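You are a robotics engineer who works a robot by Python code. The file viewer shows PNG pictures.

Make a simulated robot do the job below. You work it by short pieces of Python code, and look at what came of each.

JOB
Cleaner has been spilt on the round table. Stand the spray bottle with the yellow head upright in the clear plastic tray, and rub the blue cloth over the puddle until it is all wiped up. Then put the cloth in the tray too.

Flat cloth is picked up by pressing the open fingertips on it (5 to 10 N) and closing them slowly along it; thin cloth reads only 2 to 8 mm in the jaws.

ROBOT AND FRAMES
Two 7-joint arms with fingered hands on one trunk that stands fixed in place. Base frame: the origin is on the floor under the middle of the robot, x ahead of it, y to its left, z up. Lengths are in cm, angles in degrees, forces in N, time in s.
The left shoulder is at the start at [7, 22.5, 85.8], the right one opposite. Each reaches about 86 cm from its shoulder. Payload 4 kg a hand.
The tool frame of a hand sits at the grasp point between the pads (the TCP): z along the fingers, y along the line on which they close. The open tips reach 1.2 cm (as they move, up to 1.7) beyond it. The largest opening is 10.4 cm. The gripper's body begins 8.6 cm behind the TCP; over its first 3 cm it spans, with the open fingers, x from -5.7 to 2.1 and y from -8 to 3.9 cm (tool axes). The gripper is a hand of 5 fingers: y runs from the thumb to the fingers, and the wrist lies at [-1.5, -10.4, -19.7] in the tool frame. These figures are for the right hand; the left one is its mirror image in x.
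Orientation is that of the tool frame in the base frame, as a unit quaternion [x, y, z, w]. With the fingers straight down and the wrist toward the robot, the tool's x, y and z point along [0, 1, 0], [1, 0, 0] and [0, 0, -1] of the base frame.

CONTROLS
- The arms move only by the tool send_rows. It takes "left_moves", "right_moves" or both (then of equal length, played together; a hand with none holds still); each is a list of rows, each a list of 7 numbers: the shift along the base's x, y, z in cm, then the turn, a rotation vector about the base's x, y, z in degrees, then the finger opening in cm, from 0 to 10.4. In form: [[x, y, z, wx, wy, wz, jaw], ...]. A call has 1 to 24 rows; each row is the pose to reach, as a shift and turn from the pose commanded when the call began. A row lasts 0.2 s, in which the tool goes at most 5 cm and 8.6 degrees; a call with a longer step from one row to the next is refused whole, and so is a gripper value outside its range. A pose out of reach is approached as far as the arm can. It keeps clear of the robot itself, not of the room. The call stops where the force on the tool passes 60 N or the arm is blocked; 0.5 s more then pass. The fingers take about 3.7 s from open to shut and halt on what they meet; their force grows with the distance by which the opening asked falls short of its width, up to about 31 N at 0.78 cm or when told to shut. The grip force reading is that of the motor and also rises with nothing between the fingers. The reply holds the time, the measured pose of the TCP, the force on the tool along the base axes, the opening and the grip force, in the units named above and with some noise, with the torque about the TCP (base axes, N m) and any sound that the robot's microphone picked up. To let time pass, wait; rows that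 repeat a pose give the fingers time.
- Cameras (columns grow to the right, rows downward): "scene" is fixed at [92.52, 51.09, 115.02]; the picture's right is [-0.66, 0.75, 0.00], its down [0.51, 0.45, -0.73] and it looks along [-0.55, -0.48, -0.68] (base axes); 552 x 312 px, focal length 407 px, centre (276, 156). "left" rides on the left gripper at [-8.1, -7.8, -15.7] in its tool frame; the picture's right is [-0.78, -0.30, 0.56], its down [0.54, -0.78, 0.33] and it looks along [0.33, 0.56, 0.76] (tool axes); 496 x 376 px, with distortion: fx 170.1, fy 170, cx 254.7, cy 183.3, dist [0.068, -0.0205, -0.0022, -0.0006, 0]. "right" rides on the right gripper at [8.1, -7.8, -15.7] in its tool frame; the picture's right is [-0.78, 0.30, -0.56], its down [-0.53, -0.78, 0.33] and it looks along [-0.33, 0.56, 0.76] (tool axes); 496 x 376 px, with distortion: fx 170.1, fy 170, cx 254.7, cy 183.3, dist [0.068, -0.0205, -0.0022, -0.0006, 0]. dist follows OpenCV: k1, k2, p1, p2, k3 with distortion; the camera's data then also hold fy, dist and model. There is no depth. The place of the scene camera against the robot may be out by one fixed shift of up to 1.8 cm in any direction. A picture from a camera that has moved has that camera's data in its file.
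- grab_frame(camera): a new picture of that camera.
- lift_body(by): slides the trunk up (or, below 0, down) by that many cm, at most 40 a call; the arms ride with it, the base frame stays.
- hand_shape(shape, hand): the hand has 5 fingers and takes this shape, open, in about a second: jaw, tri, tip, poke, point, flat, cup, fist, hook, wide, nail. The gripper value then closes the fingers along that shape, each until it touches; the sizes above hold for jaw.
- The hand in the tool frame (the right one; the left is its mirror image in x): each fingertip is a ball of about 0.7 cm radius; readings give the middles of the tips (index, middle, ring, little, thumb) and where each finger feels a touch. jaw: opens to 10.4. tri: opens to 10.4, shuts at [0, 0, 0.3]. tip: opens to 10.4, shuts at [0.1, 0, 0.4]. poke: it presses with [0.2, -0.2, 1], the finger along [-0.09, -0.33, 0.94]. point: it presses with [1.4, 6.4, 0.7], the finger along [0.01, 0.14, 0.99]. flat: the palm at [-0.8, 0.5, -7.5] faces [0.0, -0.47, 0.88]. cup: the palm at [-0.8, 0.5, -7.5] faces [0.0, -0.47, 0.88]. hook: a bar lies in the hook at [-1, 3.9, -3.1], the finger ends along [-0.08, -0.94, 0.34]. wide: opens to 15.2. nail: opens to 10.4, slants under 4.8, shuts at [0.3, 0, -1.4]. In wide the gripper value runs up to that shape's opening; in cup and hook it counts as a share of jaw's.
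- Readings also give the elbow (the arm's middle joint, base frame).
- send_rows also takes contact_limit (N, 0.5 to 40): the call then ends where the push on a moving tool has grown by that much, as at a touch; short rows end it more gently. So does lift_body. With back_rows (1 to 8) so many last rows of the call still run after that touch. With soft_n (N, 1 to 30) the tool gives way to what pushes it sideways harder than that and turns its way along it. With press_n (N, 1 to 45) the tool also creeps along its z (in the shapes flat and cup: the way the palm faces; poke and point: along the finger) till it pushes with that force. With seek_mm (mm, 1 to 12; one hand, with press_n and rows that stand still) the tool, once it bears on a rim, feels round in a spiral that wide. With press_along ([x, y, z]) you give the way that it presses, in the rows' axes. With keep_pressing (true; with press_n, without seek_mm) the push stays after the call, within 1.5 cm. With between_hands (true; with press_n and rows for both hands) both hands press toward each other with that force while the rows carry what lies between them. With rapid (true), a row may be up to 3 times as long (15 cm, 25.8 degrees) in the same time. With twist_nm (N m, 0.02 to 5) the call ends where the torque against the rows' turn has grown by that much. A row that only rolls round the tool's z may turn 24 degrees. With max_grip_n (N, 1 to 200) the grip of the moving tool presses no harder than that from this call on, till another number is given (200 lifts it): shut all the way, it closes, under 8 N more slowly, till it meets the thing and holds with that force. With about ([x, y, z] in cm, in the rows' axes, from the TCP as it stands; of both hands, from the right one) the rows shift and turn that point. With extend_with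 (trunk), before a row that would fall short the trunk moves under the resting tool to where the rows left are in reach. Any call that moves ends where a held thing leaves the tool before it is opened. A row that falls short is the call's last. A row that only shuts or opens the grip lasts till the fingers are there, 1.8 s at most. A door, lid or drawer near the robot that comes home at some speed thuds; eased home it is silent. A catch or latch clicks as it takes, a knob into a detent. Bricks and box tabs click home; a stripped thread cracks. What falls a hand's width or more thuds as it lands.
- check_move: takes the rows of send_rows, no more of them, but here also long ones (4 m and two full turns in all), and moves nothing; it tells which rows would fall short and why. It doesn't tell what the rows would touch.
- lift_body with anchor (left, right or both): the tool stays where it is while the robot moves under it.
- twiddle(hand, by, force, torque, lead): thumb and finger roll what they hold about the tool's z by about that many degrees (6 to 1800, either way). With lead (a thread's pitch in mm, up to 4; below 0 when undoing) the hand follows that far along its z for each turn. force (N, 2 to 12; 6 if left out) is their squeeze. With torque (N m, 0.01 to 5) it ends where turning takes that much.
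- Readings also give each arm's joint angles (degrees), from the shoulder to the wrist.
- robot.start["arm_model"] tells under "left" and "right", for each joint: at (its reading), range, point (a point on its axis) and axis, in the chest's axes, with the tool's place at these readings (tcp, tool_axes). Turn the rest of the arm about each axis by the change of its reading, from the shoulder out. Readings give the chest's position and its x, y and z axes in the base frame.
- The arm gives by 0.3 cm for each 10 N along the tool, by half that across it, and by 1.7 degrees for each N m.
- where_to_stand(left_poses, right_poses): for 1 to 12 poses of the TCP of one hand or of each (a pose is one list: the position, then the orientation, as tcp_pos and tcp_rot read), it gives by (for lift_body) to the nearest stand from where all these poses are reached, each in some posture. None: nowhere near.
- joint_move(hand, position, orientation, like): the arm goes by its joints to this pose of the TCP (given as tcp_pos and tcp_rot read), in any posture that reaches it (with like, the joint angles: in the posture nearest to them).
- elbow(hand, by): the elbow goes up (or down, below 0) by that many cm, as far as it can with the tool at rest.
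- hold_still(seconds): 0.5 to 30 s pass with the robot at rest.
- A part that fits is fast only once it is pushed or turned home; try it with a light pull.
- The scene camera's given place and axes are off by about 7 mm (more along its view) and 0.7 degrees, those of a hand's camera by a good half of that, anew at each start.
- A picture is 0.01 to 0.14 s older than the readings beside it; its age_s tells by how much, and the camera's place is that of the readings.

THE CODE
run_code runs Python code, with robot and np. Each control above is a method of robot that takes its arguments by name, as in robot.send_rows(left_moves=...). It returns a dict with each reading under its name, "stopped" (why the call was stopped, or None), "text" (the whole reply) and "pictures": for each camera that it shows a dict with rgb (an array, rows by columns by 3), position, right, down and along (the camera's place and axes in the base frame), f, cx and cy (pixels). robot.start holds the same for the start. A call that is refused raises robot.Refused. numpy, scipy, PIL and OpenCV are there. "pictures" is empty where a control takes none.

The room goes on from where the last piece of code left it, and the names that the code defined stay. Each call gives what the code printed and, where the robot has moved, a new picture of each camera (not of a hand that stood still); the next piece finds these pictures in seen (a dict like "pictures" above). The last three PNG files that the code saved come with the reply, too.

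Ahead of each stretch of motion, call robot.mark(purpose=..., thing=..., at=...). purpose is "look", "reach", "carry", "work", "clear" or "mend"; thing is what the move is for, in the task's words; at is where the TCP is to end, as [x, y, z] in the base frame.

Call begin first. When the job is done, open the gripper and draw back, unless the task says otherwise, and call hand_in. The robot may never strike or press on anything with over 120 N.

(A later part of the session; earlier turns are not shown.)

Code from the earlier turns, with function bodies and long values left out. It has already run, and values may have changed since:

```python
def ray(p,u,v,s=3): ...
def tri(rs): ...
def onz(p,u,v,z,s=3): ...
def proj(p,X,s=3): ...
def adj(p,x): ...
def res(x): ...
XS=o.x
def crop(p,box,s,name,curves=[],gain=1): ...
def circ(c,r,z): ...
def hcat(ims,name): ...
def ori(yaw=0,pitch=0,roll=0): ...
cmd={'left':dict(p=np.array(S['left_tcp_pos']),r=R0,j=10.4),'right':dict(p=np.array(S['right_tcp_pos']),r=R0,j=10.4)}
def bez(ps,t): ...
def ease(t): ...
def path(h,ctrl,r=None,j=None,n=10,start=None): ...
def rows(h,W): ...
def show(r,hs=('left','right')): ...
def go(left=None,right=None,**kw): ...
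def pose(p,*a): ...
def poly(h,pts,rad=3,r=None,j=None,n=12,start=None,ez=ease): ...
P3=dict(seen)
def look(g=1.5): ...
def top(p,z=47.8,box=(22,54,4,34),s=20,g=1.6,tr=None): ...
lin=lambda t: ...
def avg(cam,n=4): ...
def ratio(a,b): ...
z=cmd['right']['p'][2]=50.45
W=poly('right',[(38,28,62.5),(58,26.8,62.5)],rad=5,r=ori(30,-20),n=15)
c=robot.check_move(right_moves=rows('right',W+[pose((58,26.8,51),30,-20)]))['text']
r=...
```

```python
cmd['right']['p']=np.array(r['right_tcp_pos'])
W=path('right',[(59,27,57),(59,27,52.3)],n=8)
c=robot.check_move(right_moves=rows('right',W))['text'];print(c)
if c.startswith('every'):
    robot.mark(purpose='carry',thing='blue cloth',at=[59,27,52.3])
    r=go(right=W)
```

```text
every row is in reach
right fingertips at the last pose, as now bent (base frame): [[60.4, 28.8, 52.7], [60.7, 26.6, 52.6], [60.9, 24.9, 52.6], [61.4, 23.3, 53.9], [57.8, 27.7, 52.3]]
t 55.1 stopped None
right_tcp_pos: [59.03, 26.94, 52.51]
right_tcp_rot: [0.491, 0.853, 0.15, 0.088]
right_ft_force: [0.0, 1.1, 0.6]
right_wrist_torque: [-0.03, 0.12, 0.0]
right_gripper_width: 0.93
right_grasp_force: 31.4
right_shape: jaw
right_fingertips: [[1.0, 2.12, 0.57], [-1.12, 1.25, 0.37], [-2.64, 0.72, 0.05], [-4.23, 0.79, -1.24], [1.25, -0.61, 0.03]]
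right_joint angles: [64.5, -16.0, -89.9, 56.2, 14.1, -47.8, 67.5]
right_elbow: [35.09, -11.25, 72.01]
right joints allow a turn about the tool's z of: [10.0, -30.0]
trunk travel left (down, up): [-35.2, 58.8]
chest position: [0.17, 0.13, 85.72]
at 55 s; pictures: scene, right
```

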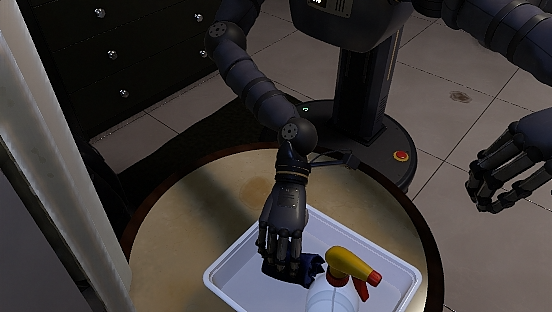

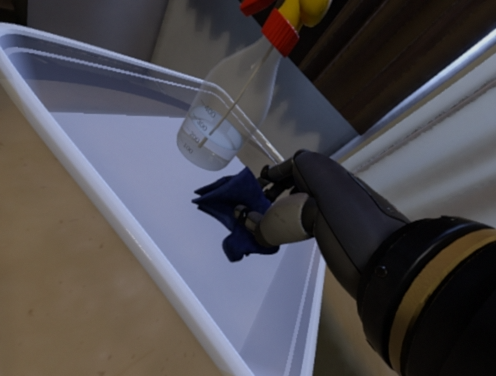

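```python
Wo=[dict(cmd['right'],j=j) for j in(3.5,6.5)]
W=Wo+poly('right',[(58,26.4,65),(49,9,71)],rad=5,r=ori(20,-5),j=8,n=13,start=Wo[-1])
c=robot.check_move(right_moves=rows('right',W))['text'];print(c)
if c.startswith('every'):
    robot.mark(purpose='clear',thing='blue cloth',at=[49,9,71])
    r=go(right=W)
    Q={k:robot.grab_frame(camera=k)['pictures'][k] for k in('scene','left','right')}
    hcat([crop(Q['scene'],(185,130,450,312),4,None,gain=1.3),crop(Q['left'],(230,40,490,250),4,None,gain=1.1)],'v.png'); crop(Q['right'],(0,20,340,376),3,'vr.png',gain=1.5)
```

```text
every row is in reach
right fingertips at the last pose, as now bent (base frame): [[50.7, 10.6, 70.8], [50.6, 8.3, 70.9], [50.6, 6.6, 71.2], [51.1, 5.1, 72.5], [48.0, 9.9, 71.1]]
t 59.8 stopped None
right_tcp_pos: [48.96, 8.84, 71.32]
right_tcp_rot: [0.574, 0.817, 0.037, 0.026]
right_ft_force: [-0.2, 0.2, 0.1]
right_wrist_torque: [-0.02, 0.02, -0.01]
right_gripper_width: 7.89
right_grasp_force: 0.1
right_shape: jaw
right_fingertips: [[0.57, 4.71, 0.39], [-1.1, 4.68, 0.33], [-2.81, 4.7, 0.13], [-4.22, 4.84, -1.5], [0.0, -4.74, 0.24]]
right_joint angles: [87.9, 11.7, -80.1, 108.7, 50.3, -88.6, 74.0]
right_elbow: [39.87, -27.33, 85.14]
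right joints allow a turn about the tool's z of: [120.0, -190.0]
trunk travel left (down, up): [-35.2, 58.8]
chest position: [0.07, -0.03, 85.67]
at 60 s; pictures: scene, right, vr.png
```

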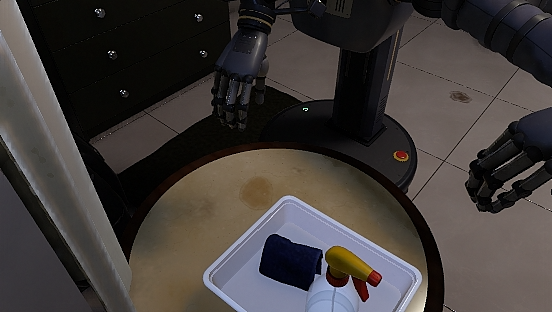

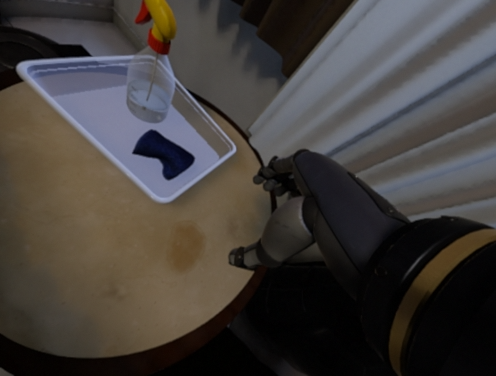

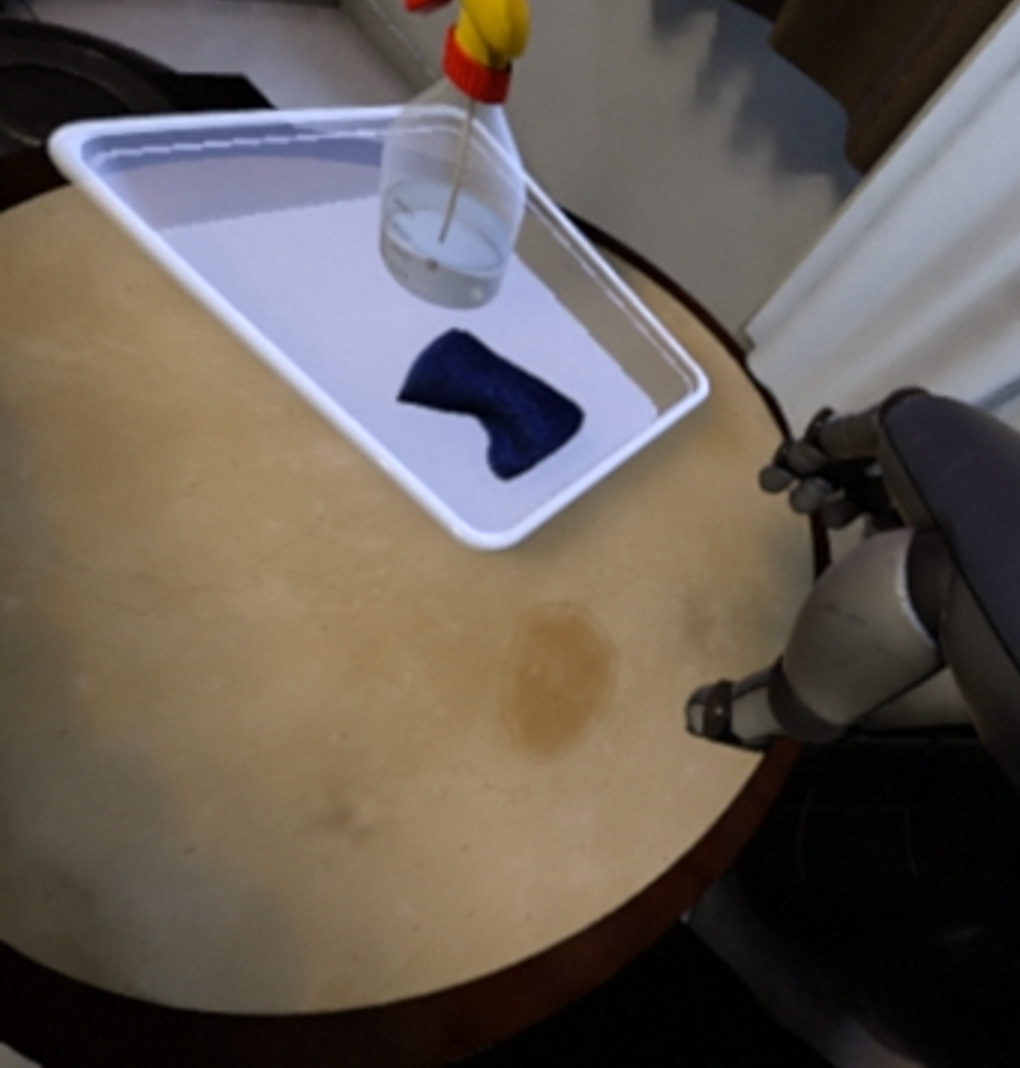

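Request:
hand_in()

```text
Handed in.
```

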